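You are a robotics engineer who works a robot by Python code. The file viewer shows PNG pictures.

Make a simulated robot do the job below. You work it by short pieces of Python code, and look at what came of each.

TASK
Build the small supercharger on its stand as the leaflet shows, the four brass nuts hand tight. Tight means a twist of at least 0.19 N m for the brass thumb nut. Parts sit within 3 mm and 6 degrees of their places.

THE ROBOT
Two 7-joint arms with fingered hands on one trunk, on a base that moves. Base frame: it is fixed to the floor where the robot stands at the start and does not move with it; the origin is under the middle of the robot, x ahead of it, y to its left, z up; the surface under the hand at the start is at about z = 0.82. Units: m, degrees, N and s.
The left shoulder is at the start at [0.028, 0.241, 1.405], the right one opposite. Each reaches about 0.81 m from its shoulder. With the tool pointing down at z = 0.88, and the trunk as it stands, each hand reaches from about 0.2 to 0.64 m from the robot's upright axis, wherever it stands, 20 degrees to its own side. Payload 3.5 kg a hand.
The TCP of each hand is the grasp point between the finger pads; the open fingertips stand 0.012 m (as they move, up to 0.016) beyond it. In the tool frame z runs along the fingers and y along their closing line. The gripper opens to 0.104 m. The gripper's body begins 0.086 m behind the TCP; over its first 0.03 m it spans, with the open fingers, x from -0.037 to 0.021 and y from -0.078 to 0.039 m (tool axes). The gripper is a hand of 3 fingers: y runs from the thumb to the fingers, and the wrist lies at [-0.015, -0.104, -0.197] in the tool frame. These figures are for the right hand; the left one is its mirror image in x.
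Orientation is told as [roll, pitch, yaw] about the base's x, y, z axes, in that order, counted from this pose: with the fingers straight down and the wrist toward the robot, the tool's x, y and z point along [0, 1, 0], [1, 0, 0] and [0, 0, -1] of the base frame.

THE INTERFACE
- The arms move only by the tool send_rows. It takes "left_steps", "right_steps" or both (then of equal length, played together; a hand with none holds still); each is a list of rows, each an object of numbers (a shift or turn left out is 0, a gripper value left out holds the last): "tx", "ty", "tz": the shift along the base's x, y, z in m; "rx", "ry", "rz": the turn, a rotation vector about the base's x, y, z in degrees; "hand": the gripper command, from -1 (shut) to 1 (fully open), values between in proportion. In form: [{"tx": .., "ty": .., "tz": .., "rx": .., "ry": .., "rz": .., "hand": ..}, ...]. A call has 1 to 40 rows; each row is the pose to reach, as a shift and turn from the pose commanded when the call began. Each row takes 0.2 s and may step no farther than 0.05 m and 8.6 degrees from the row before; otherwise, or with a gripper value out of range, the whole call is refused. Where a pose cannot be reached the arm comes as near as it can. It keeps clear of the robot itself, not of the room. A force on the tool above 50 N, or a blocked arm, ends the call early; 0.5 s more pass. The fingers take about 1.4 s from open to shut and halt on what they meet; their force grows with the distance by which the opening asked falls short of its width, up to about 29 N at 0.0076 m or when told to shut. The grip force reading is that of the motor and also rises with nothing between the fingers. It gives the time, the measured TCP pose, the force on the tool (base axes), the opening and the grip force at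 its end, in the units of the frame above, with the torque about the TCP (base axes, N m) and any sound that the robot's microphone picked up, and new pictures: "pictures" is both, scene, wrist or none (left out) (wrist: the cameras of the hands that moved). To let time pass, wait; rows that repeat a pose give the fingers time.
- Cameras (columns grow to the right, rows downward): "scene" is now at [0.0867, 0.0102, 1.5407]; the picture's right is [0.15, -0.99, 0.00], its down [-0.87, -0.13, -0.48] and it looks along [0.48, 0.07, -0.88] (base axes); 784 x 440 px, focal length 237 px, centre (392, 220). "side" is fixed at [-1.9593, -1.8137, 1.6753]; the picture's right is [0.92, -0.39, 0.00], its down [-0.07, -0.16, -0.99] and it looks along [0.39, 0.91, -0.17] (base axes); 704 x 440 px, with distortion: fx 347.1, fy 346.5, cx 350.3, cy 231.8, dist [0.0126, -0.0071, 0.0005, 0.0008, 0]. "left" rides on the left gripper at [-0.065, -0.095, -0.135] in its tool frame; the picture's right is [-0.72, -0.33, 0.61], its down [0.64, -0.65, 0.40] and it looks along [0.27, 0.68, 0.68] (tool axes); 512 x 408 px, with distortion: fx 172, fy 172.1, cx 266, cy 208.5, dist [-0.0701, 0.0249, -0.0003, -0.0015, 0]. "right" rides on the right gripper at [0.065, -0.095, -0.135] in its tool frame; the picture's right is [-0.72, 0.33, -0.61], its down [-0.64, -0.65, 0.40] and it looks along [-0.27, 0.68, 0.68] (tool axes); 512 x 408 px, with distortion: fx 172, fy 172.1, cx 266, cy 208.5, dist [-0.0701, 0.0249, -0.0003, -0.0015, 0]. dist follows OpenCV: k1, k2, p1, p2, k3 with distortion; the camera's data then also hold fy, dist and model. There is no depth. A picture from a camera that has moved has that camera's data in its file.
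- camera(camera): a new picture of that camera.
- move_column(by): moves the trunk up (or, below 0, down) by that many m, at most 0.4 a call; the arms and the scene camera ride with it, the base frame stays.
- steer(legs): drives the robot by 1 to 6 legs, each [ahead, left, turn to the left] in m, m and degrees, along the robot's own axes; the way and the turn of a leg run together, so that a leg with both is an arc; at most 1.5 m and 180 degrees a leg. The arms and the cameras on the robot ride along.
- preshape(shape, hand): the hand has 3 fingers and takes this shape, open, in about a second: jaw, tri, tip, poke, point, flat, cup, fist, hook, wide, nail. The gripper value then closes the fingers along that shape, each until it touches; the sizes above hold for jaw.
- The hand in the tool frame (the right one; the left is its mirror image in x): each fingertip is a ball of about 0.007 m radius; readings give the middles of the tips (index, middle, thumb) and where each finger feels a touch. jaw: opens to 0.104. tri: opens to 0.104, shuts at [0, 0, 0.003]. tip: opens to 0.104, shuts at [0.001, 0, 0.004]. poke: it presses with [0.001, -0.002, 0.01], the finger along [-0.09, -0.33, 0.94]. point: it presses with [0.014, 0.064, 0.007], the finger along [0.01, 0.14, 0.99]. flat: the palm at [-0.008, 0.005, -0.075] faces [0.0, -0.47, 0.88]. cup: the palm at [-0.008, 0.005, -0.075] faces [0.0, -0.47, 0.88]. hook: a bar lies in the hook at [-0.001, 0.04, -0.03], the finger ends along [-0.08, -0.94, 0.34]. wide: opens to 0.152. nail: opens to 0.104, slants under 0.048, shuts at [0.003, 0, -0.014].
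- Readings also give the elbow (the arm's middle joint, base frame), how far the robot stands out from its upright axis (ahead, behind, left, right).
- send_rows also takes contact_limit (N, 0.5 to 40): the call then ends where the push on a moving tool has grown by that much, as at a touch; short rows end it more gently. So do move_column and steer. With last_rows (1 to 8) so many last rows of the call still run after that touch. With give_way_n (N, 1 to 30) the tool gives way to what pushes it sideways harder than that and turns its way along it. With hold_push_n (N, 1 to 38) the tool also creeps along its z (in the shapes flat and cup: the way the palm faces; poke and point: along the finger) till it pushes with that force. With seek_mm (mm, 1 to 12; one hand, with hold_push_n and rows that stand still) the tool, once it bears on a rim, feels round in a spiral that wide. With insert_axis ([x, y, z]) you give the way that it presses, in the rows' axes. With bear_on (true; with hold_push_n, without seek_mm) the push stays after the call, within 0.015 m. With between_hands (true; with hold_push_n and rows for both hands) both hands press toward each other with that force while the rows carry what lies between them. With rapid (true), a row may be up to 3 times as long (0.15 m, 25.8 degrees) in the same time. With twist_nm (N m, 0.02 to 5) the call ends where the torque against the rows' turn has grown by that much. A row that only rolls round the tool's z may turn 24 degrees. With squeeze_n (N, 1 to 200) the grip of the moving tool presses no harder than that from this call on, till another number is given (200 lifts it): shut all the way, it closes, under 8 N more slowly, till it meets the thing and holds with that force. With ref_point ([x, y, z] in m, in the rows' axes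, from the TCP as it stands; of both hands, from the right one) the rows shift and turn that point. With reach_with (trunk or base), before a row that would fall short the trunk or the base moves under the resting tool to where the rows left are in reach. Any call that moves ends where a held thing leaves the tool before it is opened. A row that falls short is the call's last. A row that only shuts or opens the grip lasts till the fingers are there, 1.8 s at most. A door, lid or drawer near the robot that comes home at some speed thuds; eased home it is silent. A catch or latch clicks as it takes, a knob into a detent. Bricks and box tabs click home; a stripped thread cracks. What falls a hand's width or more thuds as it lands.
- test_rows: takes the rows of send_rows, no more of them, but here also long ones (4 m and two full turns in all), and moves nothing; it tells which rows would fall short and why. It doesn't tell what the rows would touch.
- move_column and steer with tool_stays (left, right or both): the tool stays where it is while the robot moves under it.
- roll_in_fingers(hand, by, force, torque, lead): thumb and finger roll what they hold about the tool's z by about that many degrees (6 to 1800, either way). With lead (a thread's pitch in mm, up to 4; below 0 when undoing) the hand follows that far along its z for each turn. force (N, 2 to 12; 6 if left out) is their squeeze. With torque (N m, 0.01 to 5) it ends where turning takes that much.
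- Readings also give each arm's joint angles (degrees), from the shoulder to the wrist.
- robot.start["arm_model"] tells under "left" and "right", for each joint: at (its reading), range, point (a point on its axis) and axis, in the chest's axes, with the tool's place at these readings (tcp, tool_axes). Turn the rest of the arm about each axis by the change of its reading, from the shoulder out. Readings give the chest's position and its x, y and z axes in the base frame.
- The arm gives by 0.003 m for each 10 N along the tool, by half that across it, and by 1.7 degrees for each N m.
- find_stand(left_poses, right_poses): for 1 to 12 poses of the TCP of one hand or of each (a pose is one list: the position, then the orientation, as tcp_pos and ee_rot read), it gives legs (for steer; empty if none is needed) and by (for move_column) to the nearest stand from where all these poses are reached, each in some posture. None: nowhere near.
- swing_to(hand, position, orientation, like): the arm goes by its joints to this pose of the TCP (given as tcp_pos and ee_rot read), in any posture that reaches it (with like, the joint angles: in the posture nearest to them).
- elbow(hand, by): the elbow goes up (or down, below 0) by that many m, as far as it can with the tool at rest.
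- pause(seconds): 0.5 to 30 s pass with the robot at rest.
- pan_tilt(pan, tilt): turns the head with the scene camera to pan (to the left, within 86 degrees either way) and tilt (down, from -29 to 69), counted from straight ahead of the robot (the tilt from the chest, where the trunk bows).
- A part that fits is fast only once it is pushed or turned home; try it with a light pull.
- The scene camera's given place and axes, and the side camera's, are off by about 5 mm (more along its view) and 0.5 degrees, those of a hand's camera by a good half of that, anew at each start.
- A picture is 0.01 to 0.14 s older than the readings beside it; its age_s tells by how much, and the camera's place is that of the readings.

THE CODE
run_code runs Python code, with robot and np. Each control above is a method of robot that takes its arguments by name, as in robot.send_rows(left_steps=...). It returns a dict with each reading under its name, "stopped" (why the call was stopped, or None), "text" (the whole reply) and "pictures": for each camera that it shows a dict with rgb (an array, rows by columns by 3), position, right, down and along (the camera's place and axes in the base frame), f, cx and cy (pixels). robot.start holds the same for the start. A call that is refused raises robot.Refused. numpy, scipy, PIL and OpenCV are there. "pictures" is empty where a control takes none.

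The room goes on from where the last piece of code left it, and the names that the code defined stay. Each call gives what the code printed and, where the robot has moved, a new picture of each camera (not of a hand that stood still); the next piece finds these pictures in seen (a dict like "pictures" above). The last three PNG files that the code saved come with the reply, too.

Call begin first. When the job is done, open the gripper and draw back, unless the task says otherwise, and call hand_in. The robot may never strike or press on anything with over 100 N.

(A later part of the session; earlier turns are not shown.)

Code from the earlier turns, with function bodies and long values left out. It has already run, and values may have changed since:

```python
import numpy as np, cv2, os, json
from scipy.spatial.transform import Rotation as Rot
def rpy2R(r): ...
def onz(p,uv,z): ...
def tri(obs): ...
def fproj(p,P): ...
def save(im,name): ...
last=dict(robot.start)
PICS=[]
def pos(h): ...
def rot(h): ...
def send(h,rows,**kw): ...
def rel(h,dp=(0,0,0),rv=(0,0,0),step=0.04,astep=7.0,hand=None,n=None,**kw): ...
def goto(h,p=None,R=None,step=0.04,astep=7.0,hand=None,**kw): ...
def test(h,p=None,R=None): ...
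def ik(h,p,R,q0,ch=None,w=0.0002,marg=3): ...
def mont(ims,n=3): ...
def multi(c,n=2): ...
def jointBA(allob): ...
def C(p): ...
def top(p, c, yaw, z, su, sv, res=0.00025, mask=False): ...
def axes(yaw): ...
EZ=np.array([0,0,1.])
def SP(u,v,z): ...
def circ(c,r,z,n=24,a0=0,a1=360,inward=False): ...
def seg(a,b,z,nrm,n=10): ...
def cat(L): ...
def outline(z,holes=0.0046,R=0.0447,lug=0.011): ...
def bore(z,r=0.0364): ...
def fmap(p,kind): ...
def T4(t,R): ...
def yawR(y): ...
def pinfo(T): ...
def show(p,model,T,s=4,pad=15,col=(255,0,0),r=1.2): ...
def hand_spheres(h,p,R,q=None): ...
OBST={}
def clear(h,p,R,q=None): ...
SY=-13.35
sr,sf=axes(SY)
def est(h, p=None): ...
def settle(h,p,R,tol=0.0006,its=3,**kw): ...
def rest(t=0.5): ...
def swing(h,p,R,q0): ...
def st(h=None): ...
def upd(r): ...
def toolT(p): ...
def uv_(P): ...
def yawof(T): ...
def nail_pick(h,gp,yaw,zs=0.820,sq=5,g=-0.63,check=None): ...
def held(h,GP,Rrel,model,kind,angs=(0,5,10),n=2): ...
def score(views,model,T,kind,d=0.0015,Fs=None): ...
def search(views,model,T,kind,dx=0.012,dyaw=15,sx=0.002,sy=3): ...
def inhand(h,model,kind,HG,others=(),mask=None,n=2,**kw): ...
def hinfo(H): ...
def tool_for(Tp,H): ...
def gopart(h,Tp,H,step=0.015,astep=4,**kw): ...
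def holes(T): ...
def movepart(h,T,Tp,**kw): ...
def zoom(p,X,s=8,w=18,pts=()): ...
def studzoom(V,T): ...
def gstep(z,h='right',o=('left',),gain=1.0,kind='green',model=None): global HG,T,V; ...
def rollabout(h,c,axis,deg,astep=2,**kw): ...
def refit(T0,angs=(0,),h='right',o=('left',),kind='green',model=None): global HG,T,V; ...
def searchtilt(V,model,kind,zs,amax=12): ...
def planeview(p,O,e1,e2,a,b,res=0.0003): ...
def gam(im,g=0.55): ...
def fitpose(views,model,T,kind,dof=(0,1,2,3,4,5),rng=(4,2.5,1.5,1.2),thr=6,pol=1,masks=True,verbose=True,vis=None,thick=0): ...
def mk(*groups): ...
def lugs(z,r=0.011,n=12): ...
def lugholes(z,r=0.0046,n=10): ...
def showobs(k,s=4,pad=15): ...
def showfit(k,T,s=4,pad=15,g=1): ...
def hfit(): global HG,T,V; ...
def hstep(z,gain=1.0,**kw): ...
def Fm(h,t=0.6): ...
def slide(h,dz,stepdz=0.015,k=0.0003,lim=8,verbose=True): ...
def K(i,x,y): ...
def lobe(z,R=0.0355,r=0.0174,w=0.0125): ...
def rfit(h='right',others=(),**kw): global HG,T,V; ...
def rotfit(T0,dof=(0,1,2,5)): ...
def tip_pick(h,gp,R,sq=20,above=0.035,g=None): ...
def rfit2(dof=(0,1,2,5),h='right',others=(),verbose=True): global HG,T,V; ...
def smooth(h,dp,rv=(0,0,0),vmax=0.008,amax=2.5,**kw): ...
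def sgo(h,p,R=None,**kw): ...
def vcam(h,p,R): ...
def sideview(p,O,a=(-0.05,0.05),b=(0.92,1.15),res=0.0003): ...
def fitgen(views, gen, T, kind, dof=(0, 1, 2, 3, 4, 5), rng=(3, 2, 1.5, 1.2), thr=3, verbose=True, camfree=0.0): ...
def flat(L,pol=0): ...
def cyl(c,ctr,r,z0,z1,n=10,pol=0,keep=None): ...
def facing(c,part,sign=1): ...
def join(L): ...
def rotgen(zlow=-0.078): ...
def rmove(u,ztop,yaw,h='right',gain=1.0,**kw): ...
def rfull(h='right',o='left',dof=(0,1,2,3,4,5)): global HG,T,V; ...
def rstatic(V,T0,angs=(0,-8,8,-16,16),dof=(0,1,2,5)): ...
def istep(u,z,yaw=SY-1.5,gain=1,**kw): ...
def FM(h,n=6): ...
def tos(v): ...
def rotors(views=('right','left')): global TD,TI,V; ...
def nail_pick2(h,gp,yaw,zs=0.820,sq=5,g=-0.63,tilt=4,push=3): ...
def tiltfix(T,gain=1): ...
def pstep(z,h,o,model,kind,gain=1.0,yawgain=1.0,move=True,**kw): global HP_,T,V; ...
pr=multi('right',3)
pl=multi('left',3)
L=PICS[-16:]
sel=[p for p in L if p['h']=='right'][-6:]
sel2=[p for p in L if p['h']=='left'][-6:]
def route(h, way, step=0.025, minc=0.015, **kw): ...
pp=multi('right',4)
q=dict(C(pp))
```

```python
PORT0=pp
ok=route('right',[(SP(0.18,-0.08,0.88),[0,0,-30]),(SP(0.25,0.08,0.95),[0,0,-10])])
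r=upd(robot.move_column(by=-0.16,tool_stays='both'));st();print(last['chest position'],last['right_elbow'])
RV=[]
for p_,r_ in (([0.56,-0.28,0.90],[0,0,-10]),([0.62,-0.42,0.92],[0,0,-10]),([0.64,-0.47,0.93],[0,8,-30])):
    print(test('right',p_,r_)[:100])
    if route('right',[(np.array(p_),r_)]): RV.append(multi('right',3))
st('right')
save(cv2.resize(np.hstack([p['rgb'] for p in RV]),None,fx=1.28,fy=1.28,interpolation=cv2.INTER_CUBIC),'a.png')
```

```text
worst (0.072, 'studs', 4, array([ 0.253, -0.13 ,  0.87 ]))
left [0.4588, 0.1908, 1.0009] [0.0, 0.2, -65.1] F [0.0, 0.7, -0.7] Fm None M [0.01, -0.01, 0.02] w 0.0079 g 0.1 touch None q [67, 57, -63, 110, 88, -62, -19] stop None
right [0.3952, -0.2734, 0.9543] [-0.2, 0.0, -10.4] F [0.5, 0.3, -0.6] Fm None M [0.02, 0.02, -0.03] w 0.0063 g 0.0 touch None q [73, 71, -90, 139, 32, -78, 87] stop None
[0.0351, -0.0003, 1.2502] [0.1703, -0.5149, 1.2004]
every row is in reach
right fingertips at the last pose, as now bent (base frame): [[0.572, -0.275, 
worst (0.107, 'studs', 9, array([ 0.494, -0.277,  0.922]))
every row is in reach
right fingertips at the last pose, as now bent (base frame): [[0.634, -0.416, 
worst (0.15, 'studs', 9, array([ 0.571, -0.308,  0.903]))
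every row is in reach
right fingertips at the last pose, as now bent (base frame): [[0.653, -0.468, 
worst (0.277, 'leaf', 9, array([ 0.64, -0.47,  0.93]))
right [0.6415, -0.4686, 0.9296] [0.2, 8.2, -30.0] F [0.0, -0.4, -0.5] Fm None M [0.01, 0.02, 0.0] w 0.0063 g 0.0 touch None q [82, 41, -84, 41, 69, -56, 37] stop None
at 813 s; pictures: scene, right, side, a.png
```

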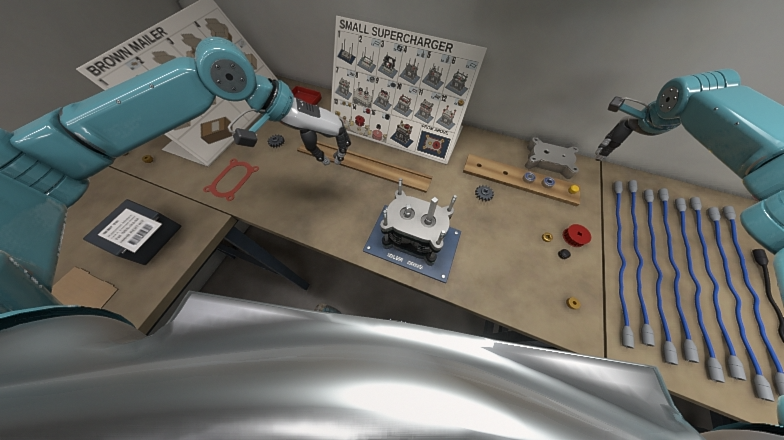

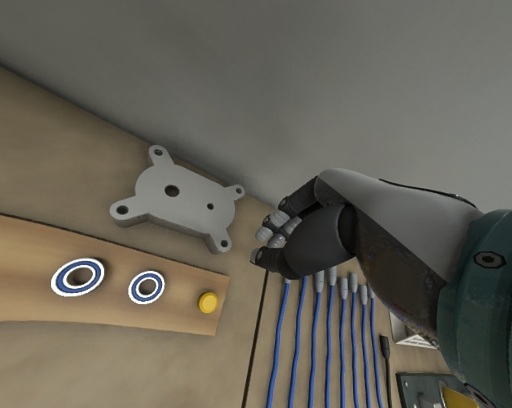

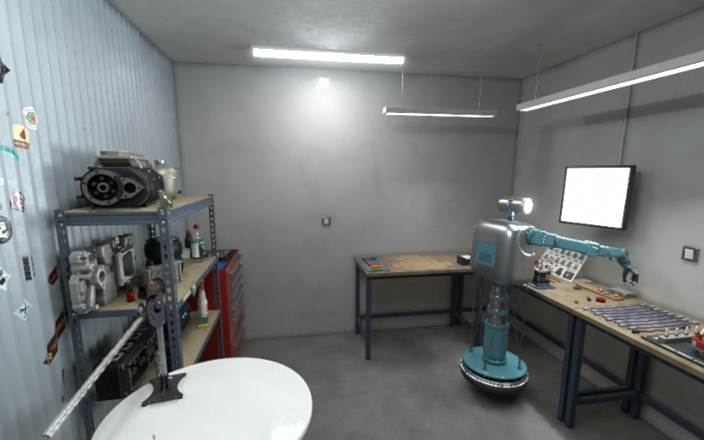

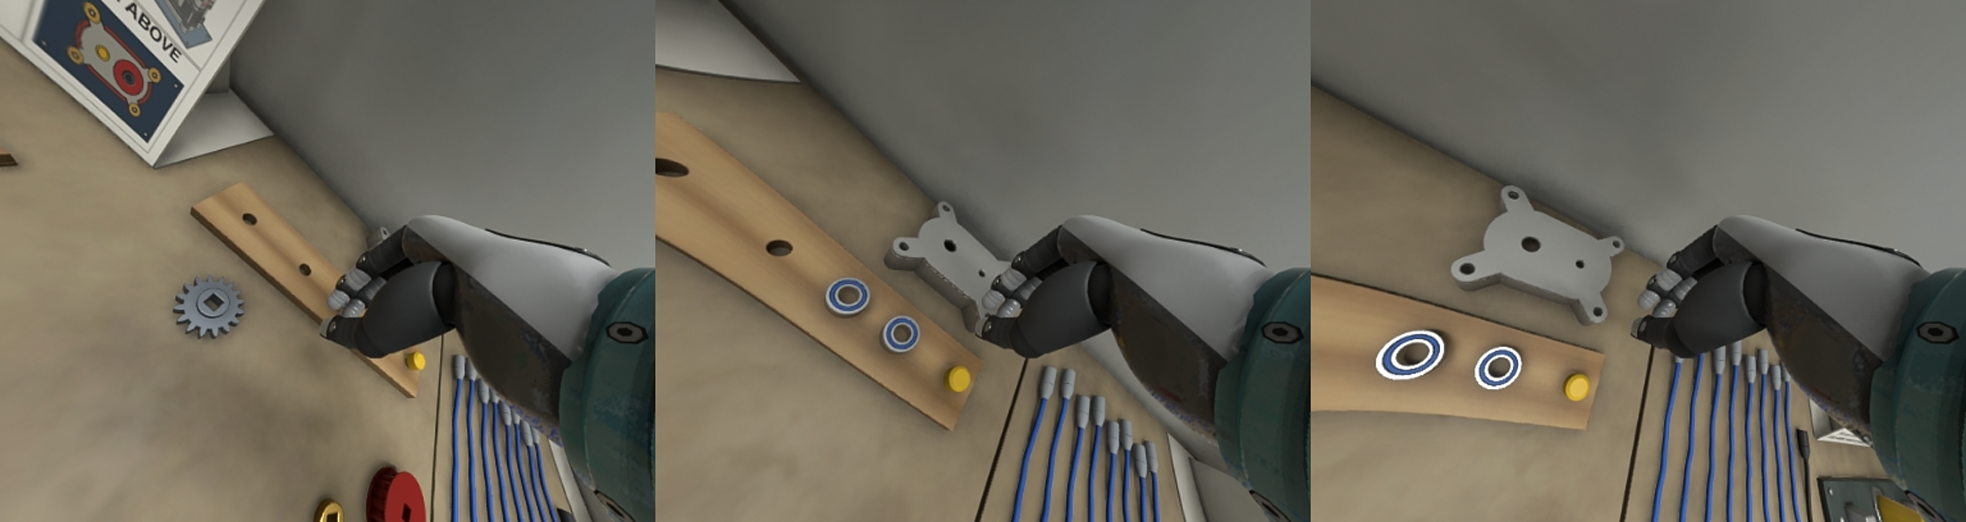

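```python
c1,c2,c3=[C(p) for p in RV]
def u2(x,y,k): return (x/1.28-512*k,y/1.28)
B1,e=tri([(c2,u2(847.5,294,1)),(c3,u2(1412,354,2))]);print(B1,e)
B2,e=tri([(c2,u2(901,333,1)),(c3,u2(1498.5,367,2))]);print(B2,e)
PLG,e=tri([(c1,u2(418,360,0)),(c2,u2(960,377,1)),(c3,u2(1577,386,2))]);print(PLG,e)
CV1,e=tri([(c2,u2(950,245,1)),(c3,u2(1531,243,2))]);print(CV1,e)
CV2,e=tri([(c2,u2(982,273,1)),(c3,u2(1580,264,2))]);print(CV2,e)
W_=onz(c3,np.array([u2(1320,88,2),u2(1500,185,2),u2(1640,250,2)]),0.82);print(W_,[uv_(w) for w in W_])
W2=onz(c1,np.array([u2(275,137,0),u2(360,215,0)]),0.82);print(W2,[uv_(w) for w in W2])
ims=[top(c,B,SY,B[2],0.03,0.03,0.00012) for B in (B1,B2) for c in (c2,c3)]
save(mont(ims,4),'a.png')
save(mont([zoom(c2,(B1+B2)/2,9,50),zoom(c3,(B1+B2)/2,6,75)],2),'b.png')
```

```text
[ 0.6128 -0.3256  0.8463] [[0.0, 0.0], [-0.0, -0.0]]
[ 0.6028 -0.3789  0.8441] [[-0.1, -0.2], [0.2, 0.1]]
[ 0.5855 -0.4433  0.8506] [[-0.1, -0.3], [-0.5, -0.2], [0.7, 0.4]]
[ 0.7136 -0.3837  0.8524] [[-0.1, -0.2], [0.2, 0.2]]
[ 0.7012 -0.4324  0.8557] [[-0.1, -0.2], [0.2, 0.1]]
[[ 0.8254 -0.2118  0.82  ]
 [ 0.7907 -0.3407  0.82  ]
 [ 0.7576 -0.5263  0.82  ]] [array([0.0898, 0.4856, 0.82  ]), array([0.2232, 0.4815, 0.82  ]), array([0.4115, 0.4922, 0.82  ])]
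[[ 0.8299 -0.1421  0.82  ]
 [ 0.8078 -0.3279  0.82  ]] [array([0.0209, 0.4738, 0.82  ]), array([0.2068, 0.4952, 0.82  ])]
at 813 s; pictures: b.png
```

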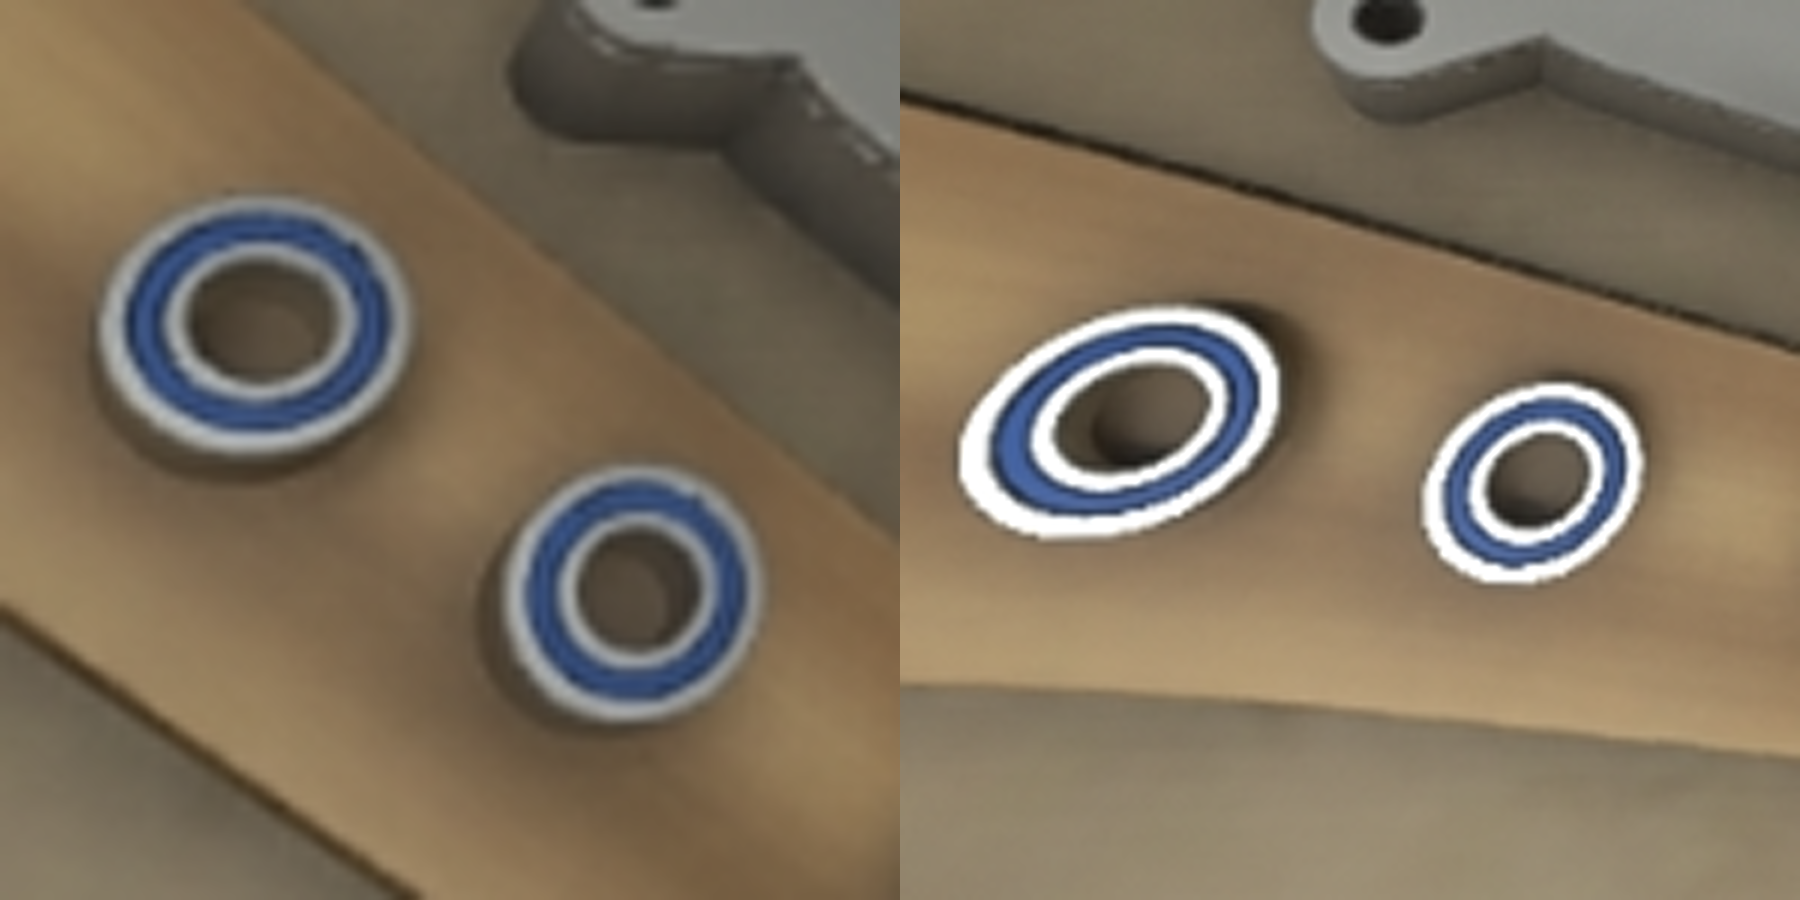

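```python
OBST['wall']=np.array([SP(u,0.485,z) for u in np.arange(-0.1,0.6,0.02) for z in np.arange(0.83,1.3,0.02)])
blue=lambda f:(f[...,2]-f[...,0])/(f.sum(2)/3+20)*150
ims=[top(c,B,SY,0.845,0.022,0.022,0.0001) for B in (B1,B2) for c in (c2,c3)]
save(mont(ims,4),'a.png')
BR=mk(([circ((0,0),0.0130,0,24),circ((0,0),0.0093,0,20,inward=True)],0,1))
for B in (B1,B2): T=fitpose([c2,c3],BR,T4(np.r_[B[:2],0.845],np.eye(3)),blue,dof=(0,1,2),rng=(2,1.5,1.2))
```

```text
pos [ 0.6132 -0.3261  0.8463] yaw 90.00 tilt(x,y) 0.00 0.00 uv [250.  305.4] n [41, 37] mad 0.37 sd [0.12 0.16 0.49]
pos [ 0.6027 -0.3789  0.8466] yaw 90.00 tilt(x,y) 0.00 0.00 uv [303.8 307.5] n [44, 41] mad 0.47 sd [0.13 0.14 0.6 ]
at 813 s; pictures: a.png
```

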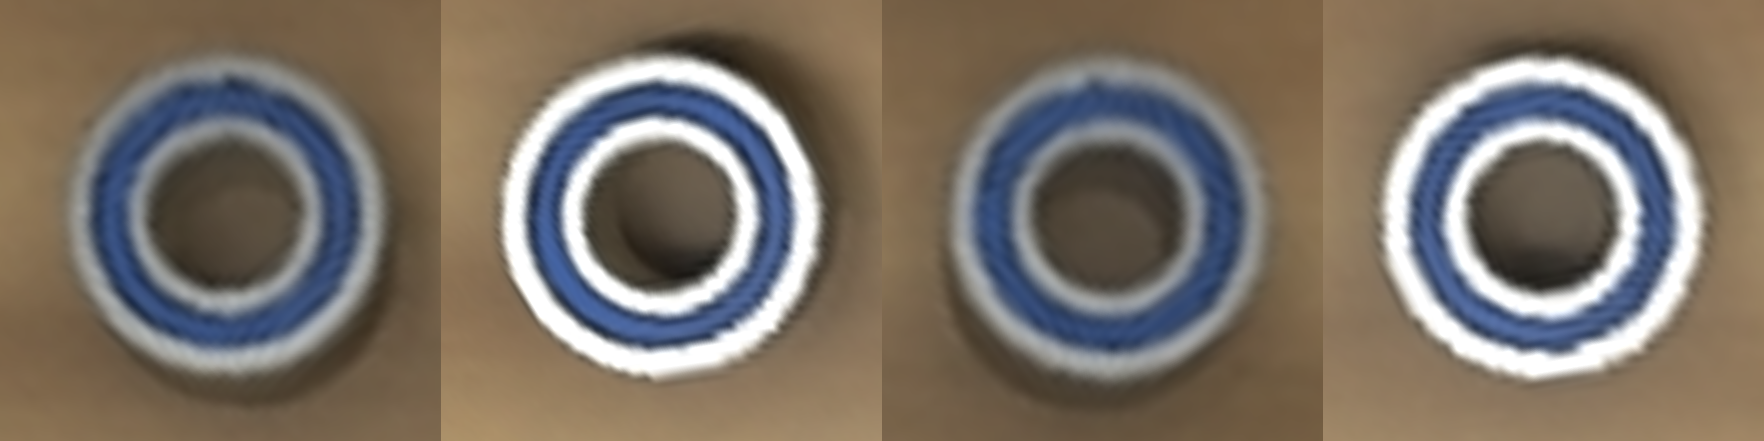

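```python
BR=mk(([circ((0,0),0.0133,0,24),circ((0,0),0.0097,0,20,inward=True)],0,1))
def disc_pick(h,c,zs,R,g,sq,off=-0.002,tipz=0.0115,touch=True):
    R=np.array(R,float);R=rpy2R(R) if R.shape==(3,) else R
    sx=1 if h=='right' else -1
    tg=np.r_[c[:2],zs+tipz]-R[:,0]*off*sx
    send(h,[{'hand':g}])
    goto(h,tg+[0,0,0.035],R,step=0.025);settle(h,tg+[0,0,0.02],R,tol=0.001,its=2,step=0.01)
    rel(h,[0,0,-0.016],step=0.005,contact_limit=4)
    if last['stopped']: st(h);return None
    e=settle(h,tg+[0,0,0.002],R,its=3);print('settle',e[0])
    if touch:
        for i in range(4):
            rel(h,[0,0,-0.0015],step=0.0015);F=Fm(h,0.5)
            if F[2]>0.9: break
        print('touch',F,pos(h))
    p=multi(h,2)
    send(h,[{'hand':-1}]*3,squeeze_n=sq);st(h);print(last[h+'_fingertips'])
    return p
h='right';B1=np.array([0.6131,-0.3259,0.846]);B2=np.array([0.6027,-0.3789,0.846])
route(h,[(B1+[-0.01,0,0.06],[0,0,SY])])
p0=disc_pick(h,B1,0.8355,[0,0,SY],-0.08,10)
if p0 is not None:
    rel(h,[0,0,0.015],step=0.005);st(h);p1=multi(h,2)
    save(mont([zoom(C(p0),B1,8,50),zoom(C(p1),B1+[0,0,0.015],8,50)],2),'a.png')
```

```text
worst (0.076, 'wall', 2, array([ 0.632, -0.433,  0.924]))
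goto err [-0.0032 -0.0005  0.0001] [ 0.3  0.2 -0.1]
settle [-0.0007  0.      0.0008]
touch [-0.21 -0.37  1.86] [ 0.6134 -0.3233  0.8456]
right [0.6147, -0.3221, 0.8456] [0.2, 0.0, -13.2] F [0.7, -1.3, 3.4] Fm [0.76, -0.39, 2.76] M [0.05, -0.09, -0.04] w 0.0238 g 9.0 touch [[0.0084, 0.0171, 0.0109], [-0.0095, 0.0131, 0.0039], [-0.0022, -0.017, 0.003]] q [72, 42, -92, 71, 43, -46, 65] stop None
[[0.0062, 0.0178, 0.004], [-0.0109, 0.0194, 0.0035], [0.0007, -0.0238, 0.0034]]
right [0.6136, -0.322, 0.8592] [0.1, 0.3, -13.4] F [-0.1, -0.4, -0.8] Fm None M [0.01, -0.02, -0.01] w 0.0226 g 7.4 touch [[0.0037, 0.0128, 0.0041], [-0.0102, 0.0129, 0.0041], [-0.0008, -0.017, 0.0024]] q [75, 44, -94, 74, 45, -47, 65] stop None
at 826 s; pictures: scene, right, side, a.png
```

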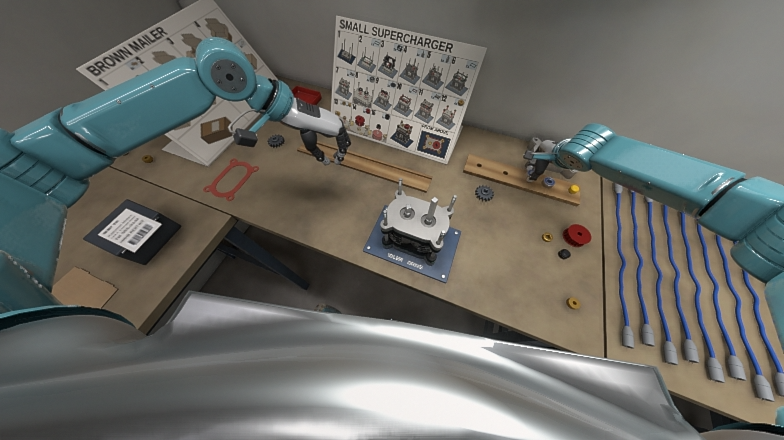

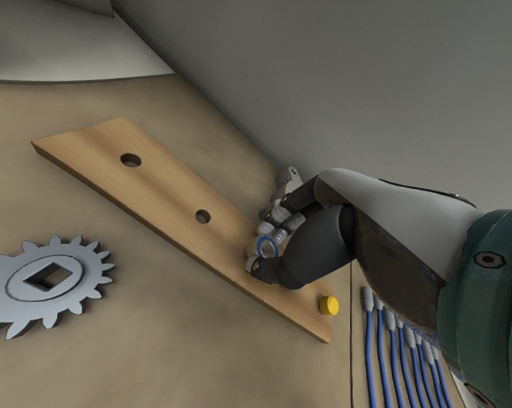

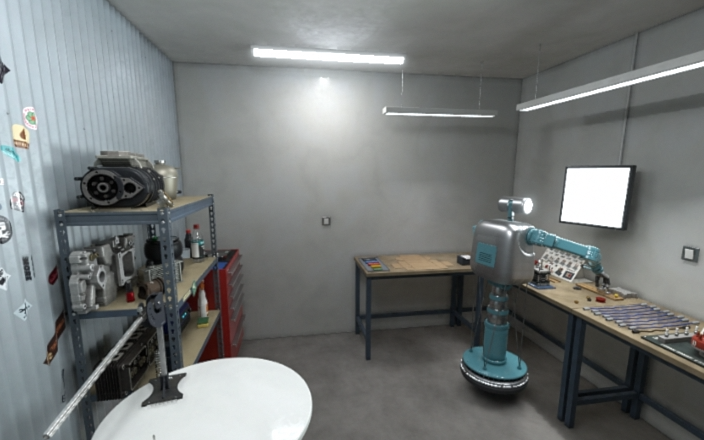

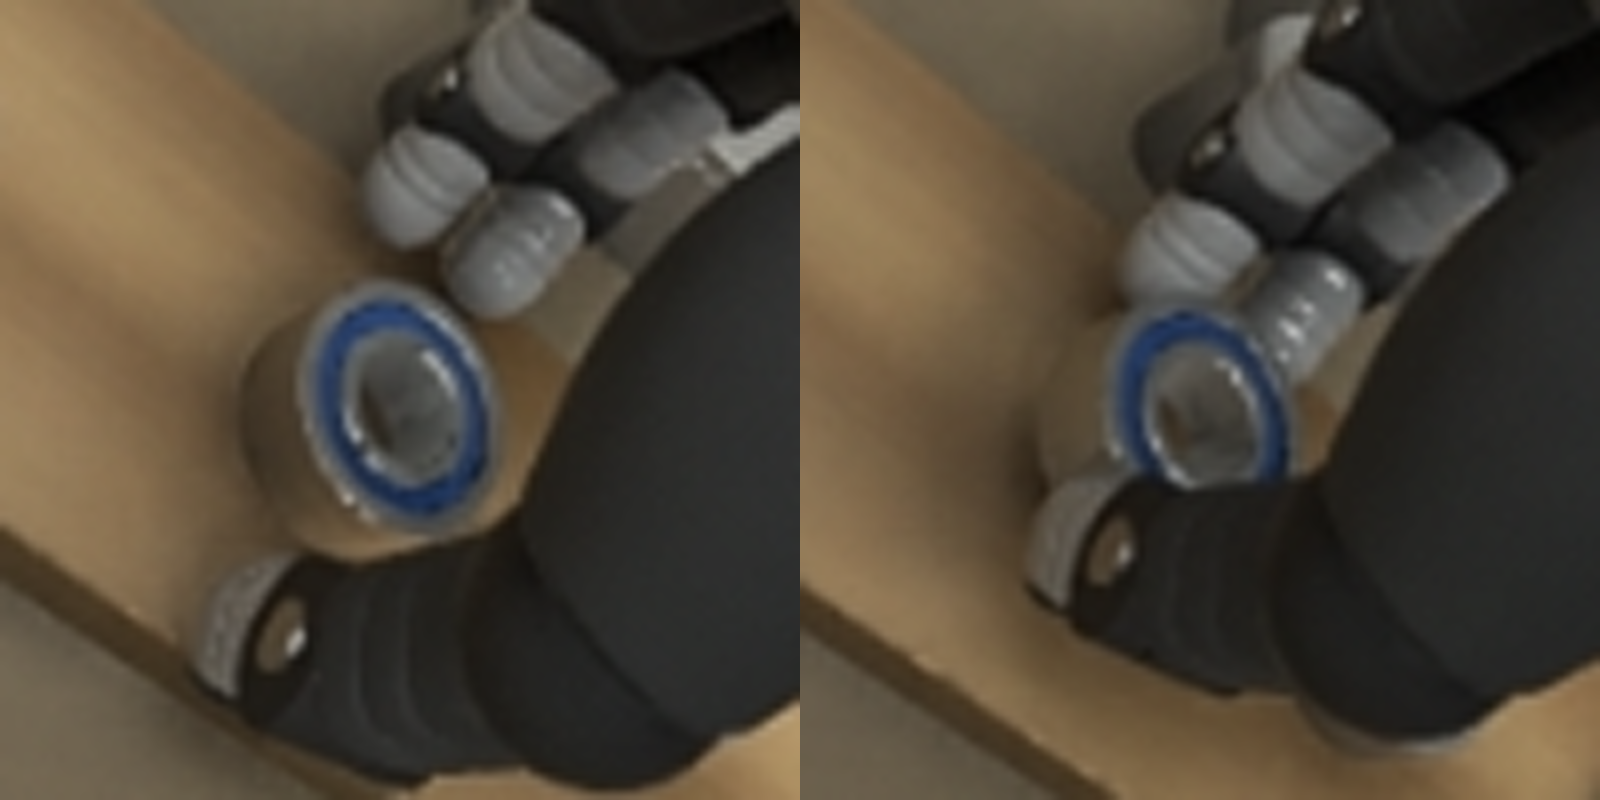

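```python
Rg=rpy2R([0,0,SY])
def ring_inhand(h,H,model,kind,others=(),dof=(0,1,2),rng=(2,1.5,1.2),**kw):
    p=multi(h,2);p['mask']=np.zeros((408,512),np.uint8);V=[C(p)]+[C(multi(o,2)) for o in others]
    Tt=toolT(p);T=fitpose(V,model,Tt@H,kind,dof=dof,rng=rng,**kw);return np.linalg.inv(Tt)@T,T,V
HB=T4([-0.003,-0.0015,-0.0005],Rg.T@yawR(SY))
sgo(h,SP(0.22,0.2,0.98),Rg,vmax=0.02)
upd(robot.move_column(by=0.14,tool_stays='both'));st(h)
if route(h,[(SP(0.1,0.1,1.05),Rg),(SP(-0.026,0.002,1.05),Rg)],step=0.02):
    goto(h,SP(-0.0267,0.0015,1.0),Rg,step=0.012);st(h)
    HB,T,V=ring_inhand(h,HB,BR,blue,others=('left',));print(hinfo(HB))
    save(mont([show(v,BR,T,s=10,pad=20) for v in V],2),'a.png')
```

```text
right [0.5156, -0.2723, 0.9796] [0.2, 0.0, -13.3] F [-0.5, -0.2, 0.3] Fm None M [0.04, 0.0, 0.0] w 0.0224 g 6.8 touch [[0.0047, 0.0126, 0.004], [-0.0103, 0.0127, 0.0044], [-0.0012, -0.0162, 0.0031]] q [68, 48, -97, 95, 30, -57, 85] stop None
worst (0.035, 'drive', 1, array([ 0.408, -0.046,  1.05 ]))
right [0.3797, 0.0132, 1.0004] [0.1, 0.2, -13.2] F [0.1, -0.3, 0.3] Fm None M [0.01, 0.01, 0.0] w 0.0238 g 7.0 touch [[0.0043, 0.0117, 0.0039], [-0.01, 0.0132, 0.0043], [-0.0006, -0.0169, 0.003]] q [63, 8, -99, 103, 25, -98, 111] stop None
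pos [0.3776 0.0093 1.0015] yaw -13.21 tilt(x,y) 0.10 -0.20 uv [-22.   -1.3] n [36, 40] mad 0.30 sd [0.16 0.22 0.23]
inhand t [-4.4 -2.  -1.7] rot [-0.  0.  0.]
at 837 s; pictures: scene, right, side, a.png
```

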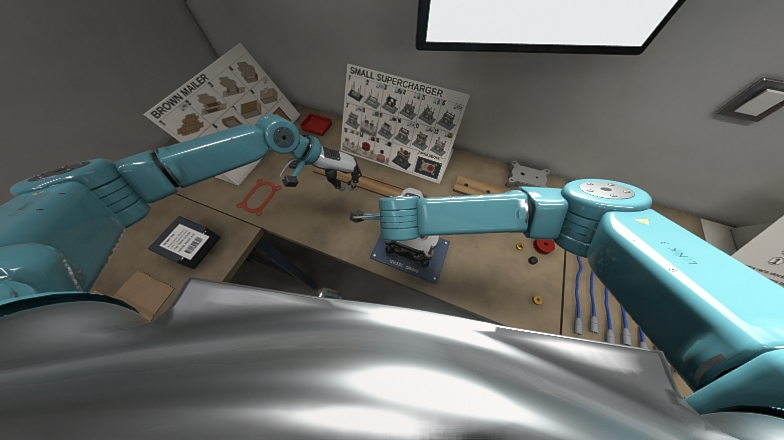

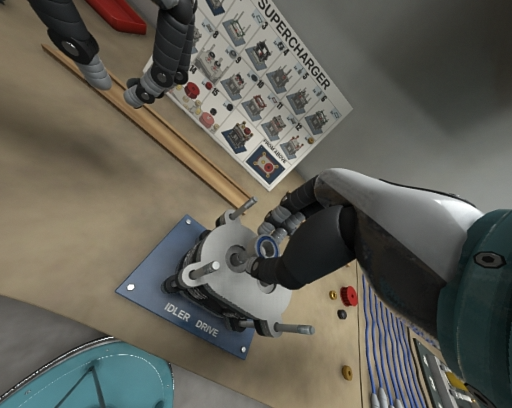

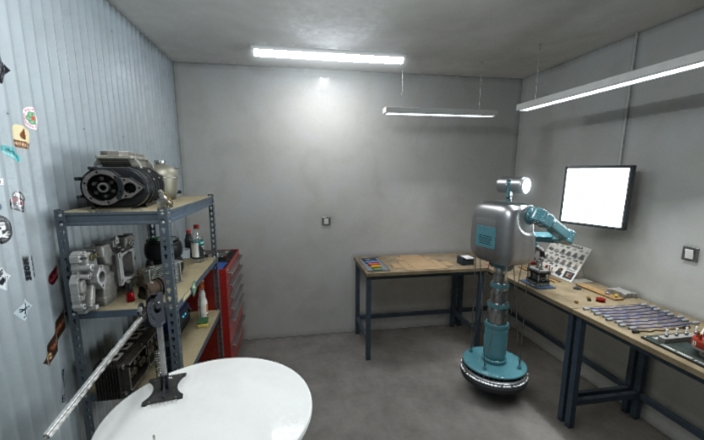

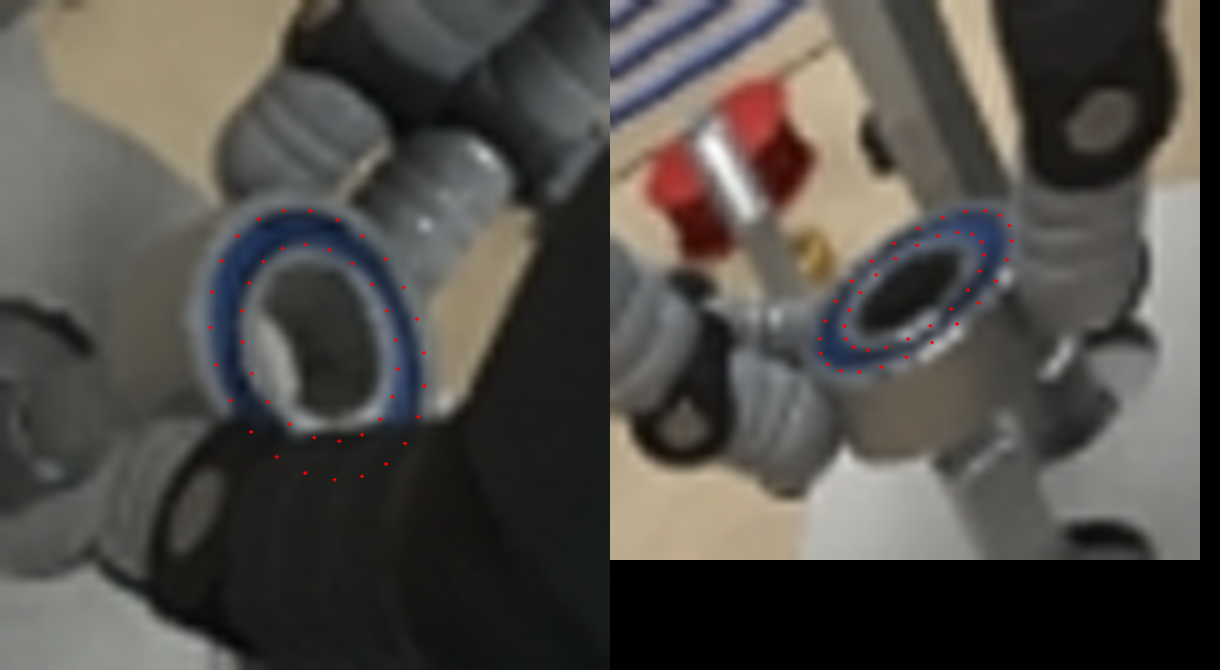

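```python
PL2=mk((outline(0),0,1),([circ((s*0.024,0),0.0165,0,20,inward=True) for s in(1,-1)],0,1))
TPS=fitpose([C(pr),C(pl)],PL2,T4(SP(0,0,0.9466),yawR(SY)),'gray',dof=(0,1,2,5))
RC={k:TPS[:3,3]+TPS[:3,:3]@[s*0.024,0,0] for k,s in (('i',-1),('d',1))};print({k:uv_(v) for k,v in RC.items()})
def bstep(c,z,gain=0.7,model=None,kind=None,h='right',o=('left',),**kw):
    global HB,T,V
    d=np.r_[gain*(c[:2]-T[:2,3]),z-T[2,3]];rel(h,d,step=0.003,**kw)
    HB,T,V=ring_inhand(h,HB,model or BR,kind or blue,others=o,verbose=False);print('off',((uv_(T[:3,3])-uv_(c))[:2]*1000).round(1),'z',T[2,3].round(4),hinfo(HB),last[h+'_wrist_force'])
c=RC['i']
bstep(c,0.994,0.9);bstep(c,0.991,0.6)
bstep(c,0.980,0.5,contact_limit=3)
if not last['stopped']: bstep(c,0.970,0.5,contact_limit=3)
save(mont([show(v,BR,T,s=10,pad=25) for v in V],2),'a.png');st(h)
```

```text
pos [ 0.3733 -0.012   0.9469] yaw -13.34 tilt(x,y) 0.00 0.00 uv [-0.2 -0.5] n [157, 120] mad 0.44 sd [0.11 0.09 0.19 0.11]
{'i': array([-0.0242, -0.0005,  0.9469]), 'd': array([ 0.0238, -0.0005,  0.9469])}
off [1.  0.9] z 0.9938 inhand t [-4.5 -1.9 -1.4] rot [-0.  0. -0.] [-0.6, 0.8, -0.7]
off [0.9 1.1] z 0.9918 inhand t [-5.1 -1.8 -0.6] rot [-0.  0. -0.] [-0.2, 0.3, -0.5]
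off [ 0.9 -0.2] z 0.98 inhand t [-5.3 -1.3 -0.6] rot [-0.  0. -0.] [0.0, 0.6, -1.0]
>> stopped in row 3 (right hand): the held thing left the tool; the commanded pose is now the measured one
STOPPED: stopped in row 3 (right hand): the held thing left the tool; the commanded pose is now the measured one
off [2.9 1.7] z 0.9753 inhand t [-7.4  1.   2.6] rot [-0.  0. -0.] [0.2, -0.9, 2.5]
right [0.3809, 0.0159, 0.9784] [0.2, 0.0, -13.4] F [0.2, -0.9, 2.5] Fm None M [0.0, 0.01, 0.01] w 0.0105 g 0.1 touch None q [60, 7, -101, 99, 22, -96, 111] stop stopped in row 3 (right hand): the held thing left the tool; the commanded pose is now the measured one
at 841 s; pictures: scene, right, side, a.png
```

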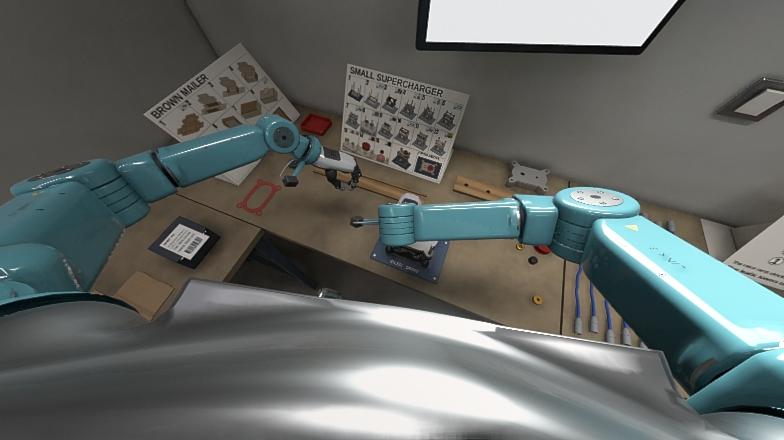

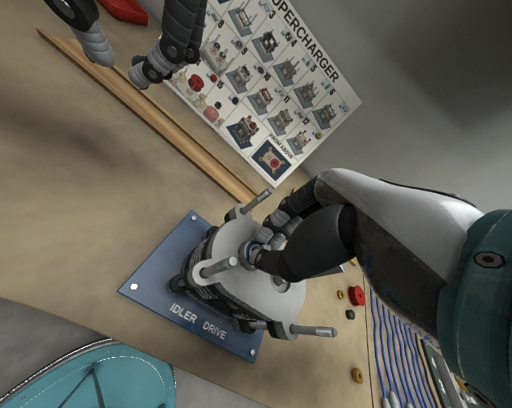

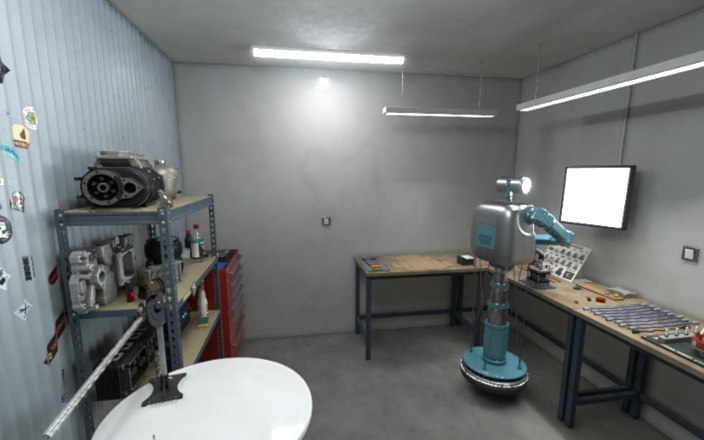

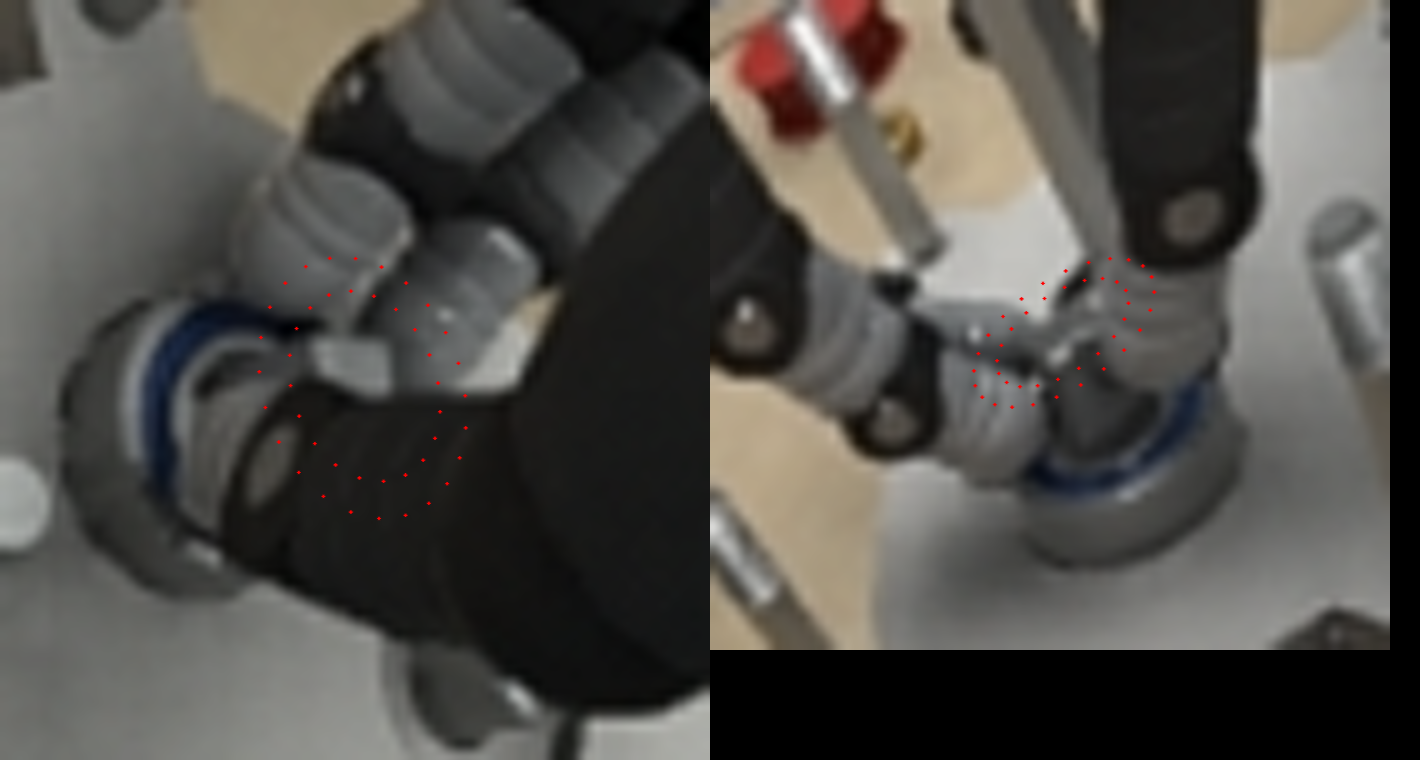

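```python
print(FM(h,2),last['right_fingertips'],last.get('right_touch'),last.get('heard'))
print(last['text'][-900:])
pl_=multi('left',2);pr_=multi('right',2)
prev=[p for p in PICS if p['h']=='left'][-3]
save(mont([gam(zoom(C(prev),SP(0,0,1.0),5,90),0.6),gam(zoom(C(pl_),SP(0,0,1.0),5,90),0.6)],2),'a.png')
```

```text
(array([-0.35, -0.68,  3.51]), array([-0.055,  0.02 , -0.01 ])) [[0.0053, 0.0006, 0.0035], [-0.0107, 0.0053, 0.0053], [0.001, -0.0063, 0.002]] [None, [-0.0074, 0.0033, 0.0112], [0.001, -0.0044, 0.0027]] thud
7, 0.0023]]
left_joint angles: [52.4, 48.4, -70.3, 91.4, 84.2, -47.4, -33.4]
left_elbow: [0.209, 0.4482, 1.2566]
right_tcp_pos: [0.379, 0.0154, 0.9784]
right_ee_rot: [0.2, 0.0, -13.4]
right_wrist_force: [0.4, -0.2, 0.5]
right_mean force: [0.3, -0.58, 1.75]
right_moment: [-0.07, 0.0, 0.01]
right_width: 0.0
right_finger_force: 8.8
right_shape: jaw
right_fingertips: [[0.0053, 0.0006, 0.0035], [-0.0107, 0.0053, 0.0053], [0.001, -0.0063, 0.002]]
right_touch: [-, [-0.0074, 0.0033, 0.0112], [0.001, -0.0044, 0.0027]]
right_joint angles: [60.4, 7.2, -100.5, 99.2, 22.3, -95.7, 111.2]
right_elbow: [0.2884, -0.2495, 1.2275]
trunk travel left (down, up): [-0.485, 0.27]
robot x, y, heading: [0.002, -0.0014, -0.1]
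stands out: [0.499, 0.24, 0.521, 0.308]
chest position: [0.0085, -0.0002, 1.3898]
chest axes: [[0.9996, 0.0, -0.027], [0.0, 1.0, 0.0001], [0.027, -0.0001, 0.9996]]
head pan, tilt: [8.8, 61.3]
Traceback (most recent call last):
  File "code135", line 4, in <module>
    prev=[p for p in PICS if p['h']=='left'][-3]
                             ~^^^^^
KeyError: 'h'
at 842 s; pictures: scene, right, side
```

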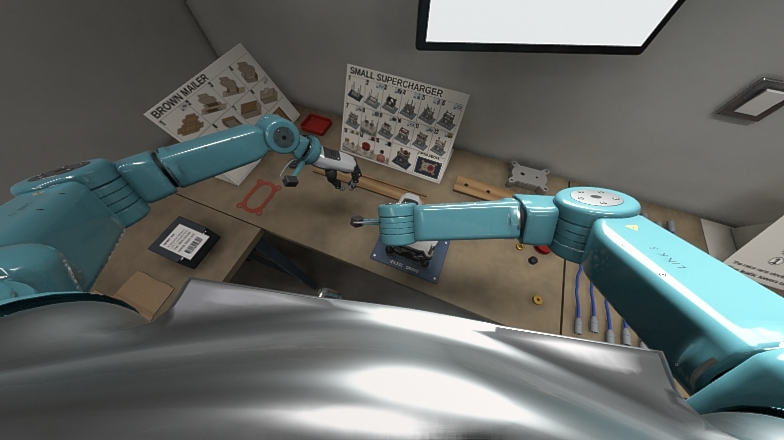

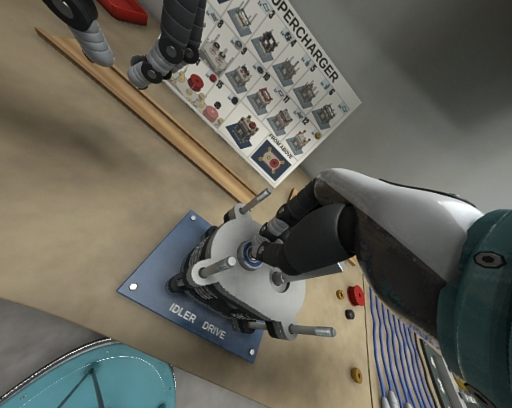

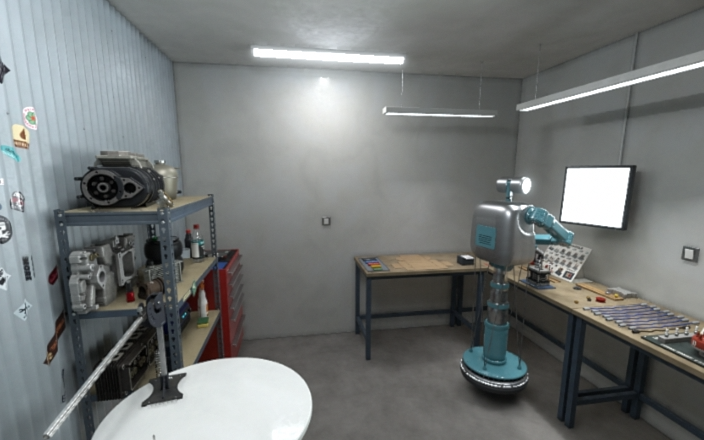

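```python
prev=[p for p in PICS if p.get('h')=='left'][-3]
a=mont([gam(zoom(C(prev),SP(0,0,0.985),7,60),0.6),gam(zoom(C(pl_),SP(0,0,0.985),7,60),0.6)],2)
send(h,[{'hand':-0.4}]);print(FM(h,1),last['right_fingertips'],last.get('right_touch'))
pl2=multi('left',2)
rel(h,[0,0,0.07],step=0.012,contact_limit=6)
route(h,[(SP(0.09,0.05,1.06),[0,10,-10])],minc=0.0)
pr=multi('right',3);pl=multi('left',3)
save(a,'a.png')
save(mont([zoom(C(pr),SP(0,0,0.96),7,60),zoom(C(pl),SP(0,0,0.96),7,60)],2),'b.png')
save(mont([top(C(p),SP(u,0,0),SY,z,0.02,0.02,0.0001) for p in (pr,pl) for u,z in((-0.024,0.975),(0.024,1.026))],4),'c.png')
T=fitpose([C(pr),C(pl)],BR,T4(np.r_[RC['i'][:2],0.954],np.eye(3)),blue,dof=(0,1,2,3,4),rng=(3,2,1.5,1.2))
```

```text
(array([ 0.19,  0.31, -0.01]), array([ 0.01, -0.03, -0.02])) [[0.0055, 0.0222, 0.0038], [-0.0108, 0.0225, 0.003], [-0.0009, -0.0237, 0.0031]] None
worst (0.036, 'drive', 1, array([ 0.386, -0.016,  1.05 ]))
goto err [ 0.0009  0.0026 -0.0015] [-0.  -0.  -0.1]
pos [0.3795 0.0104 0.9543] yaw 90.01 tilt(x,y) -0.36 -0.81 uv [-23.4   0.4] n [44, 37] mad 0.19 sd [0.05 0.06 0.12 0.73 0.82]
at 848 s; pictures: scene, right, side, a.png, b.png, c.png
```

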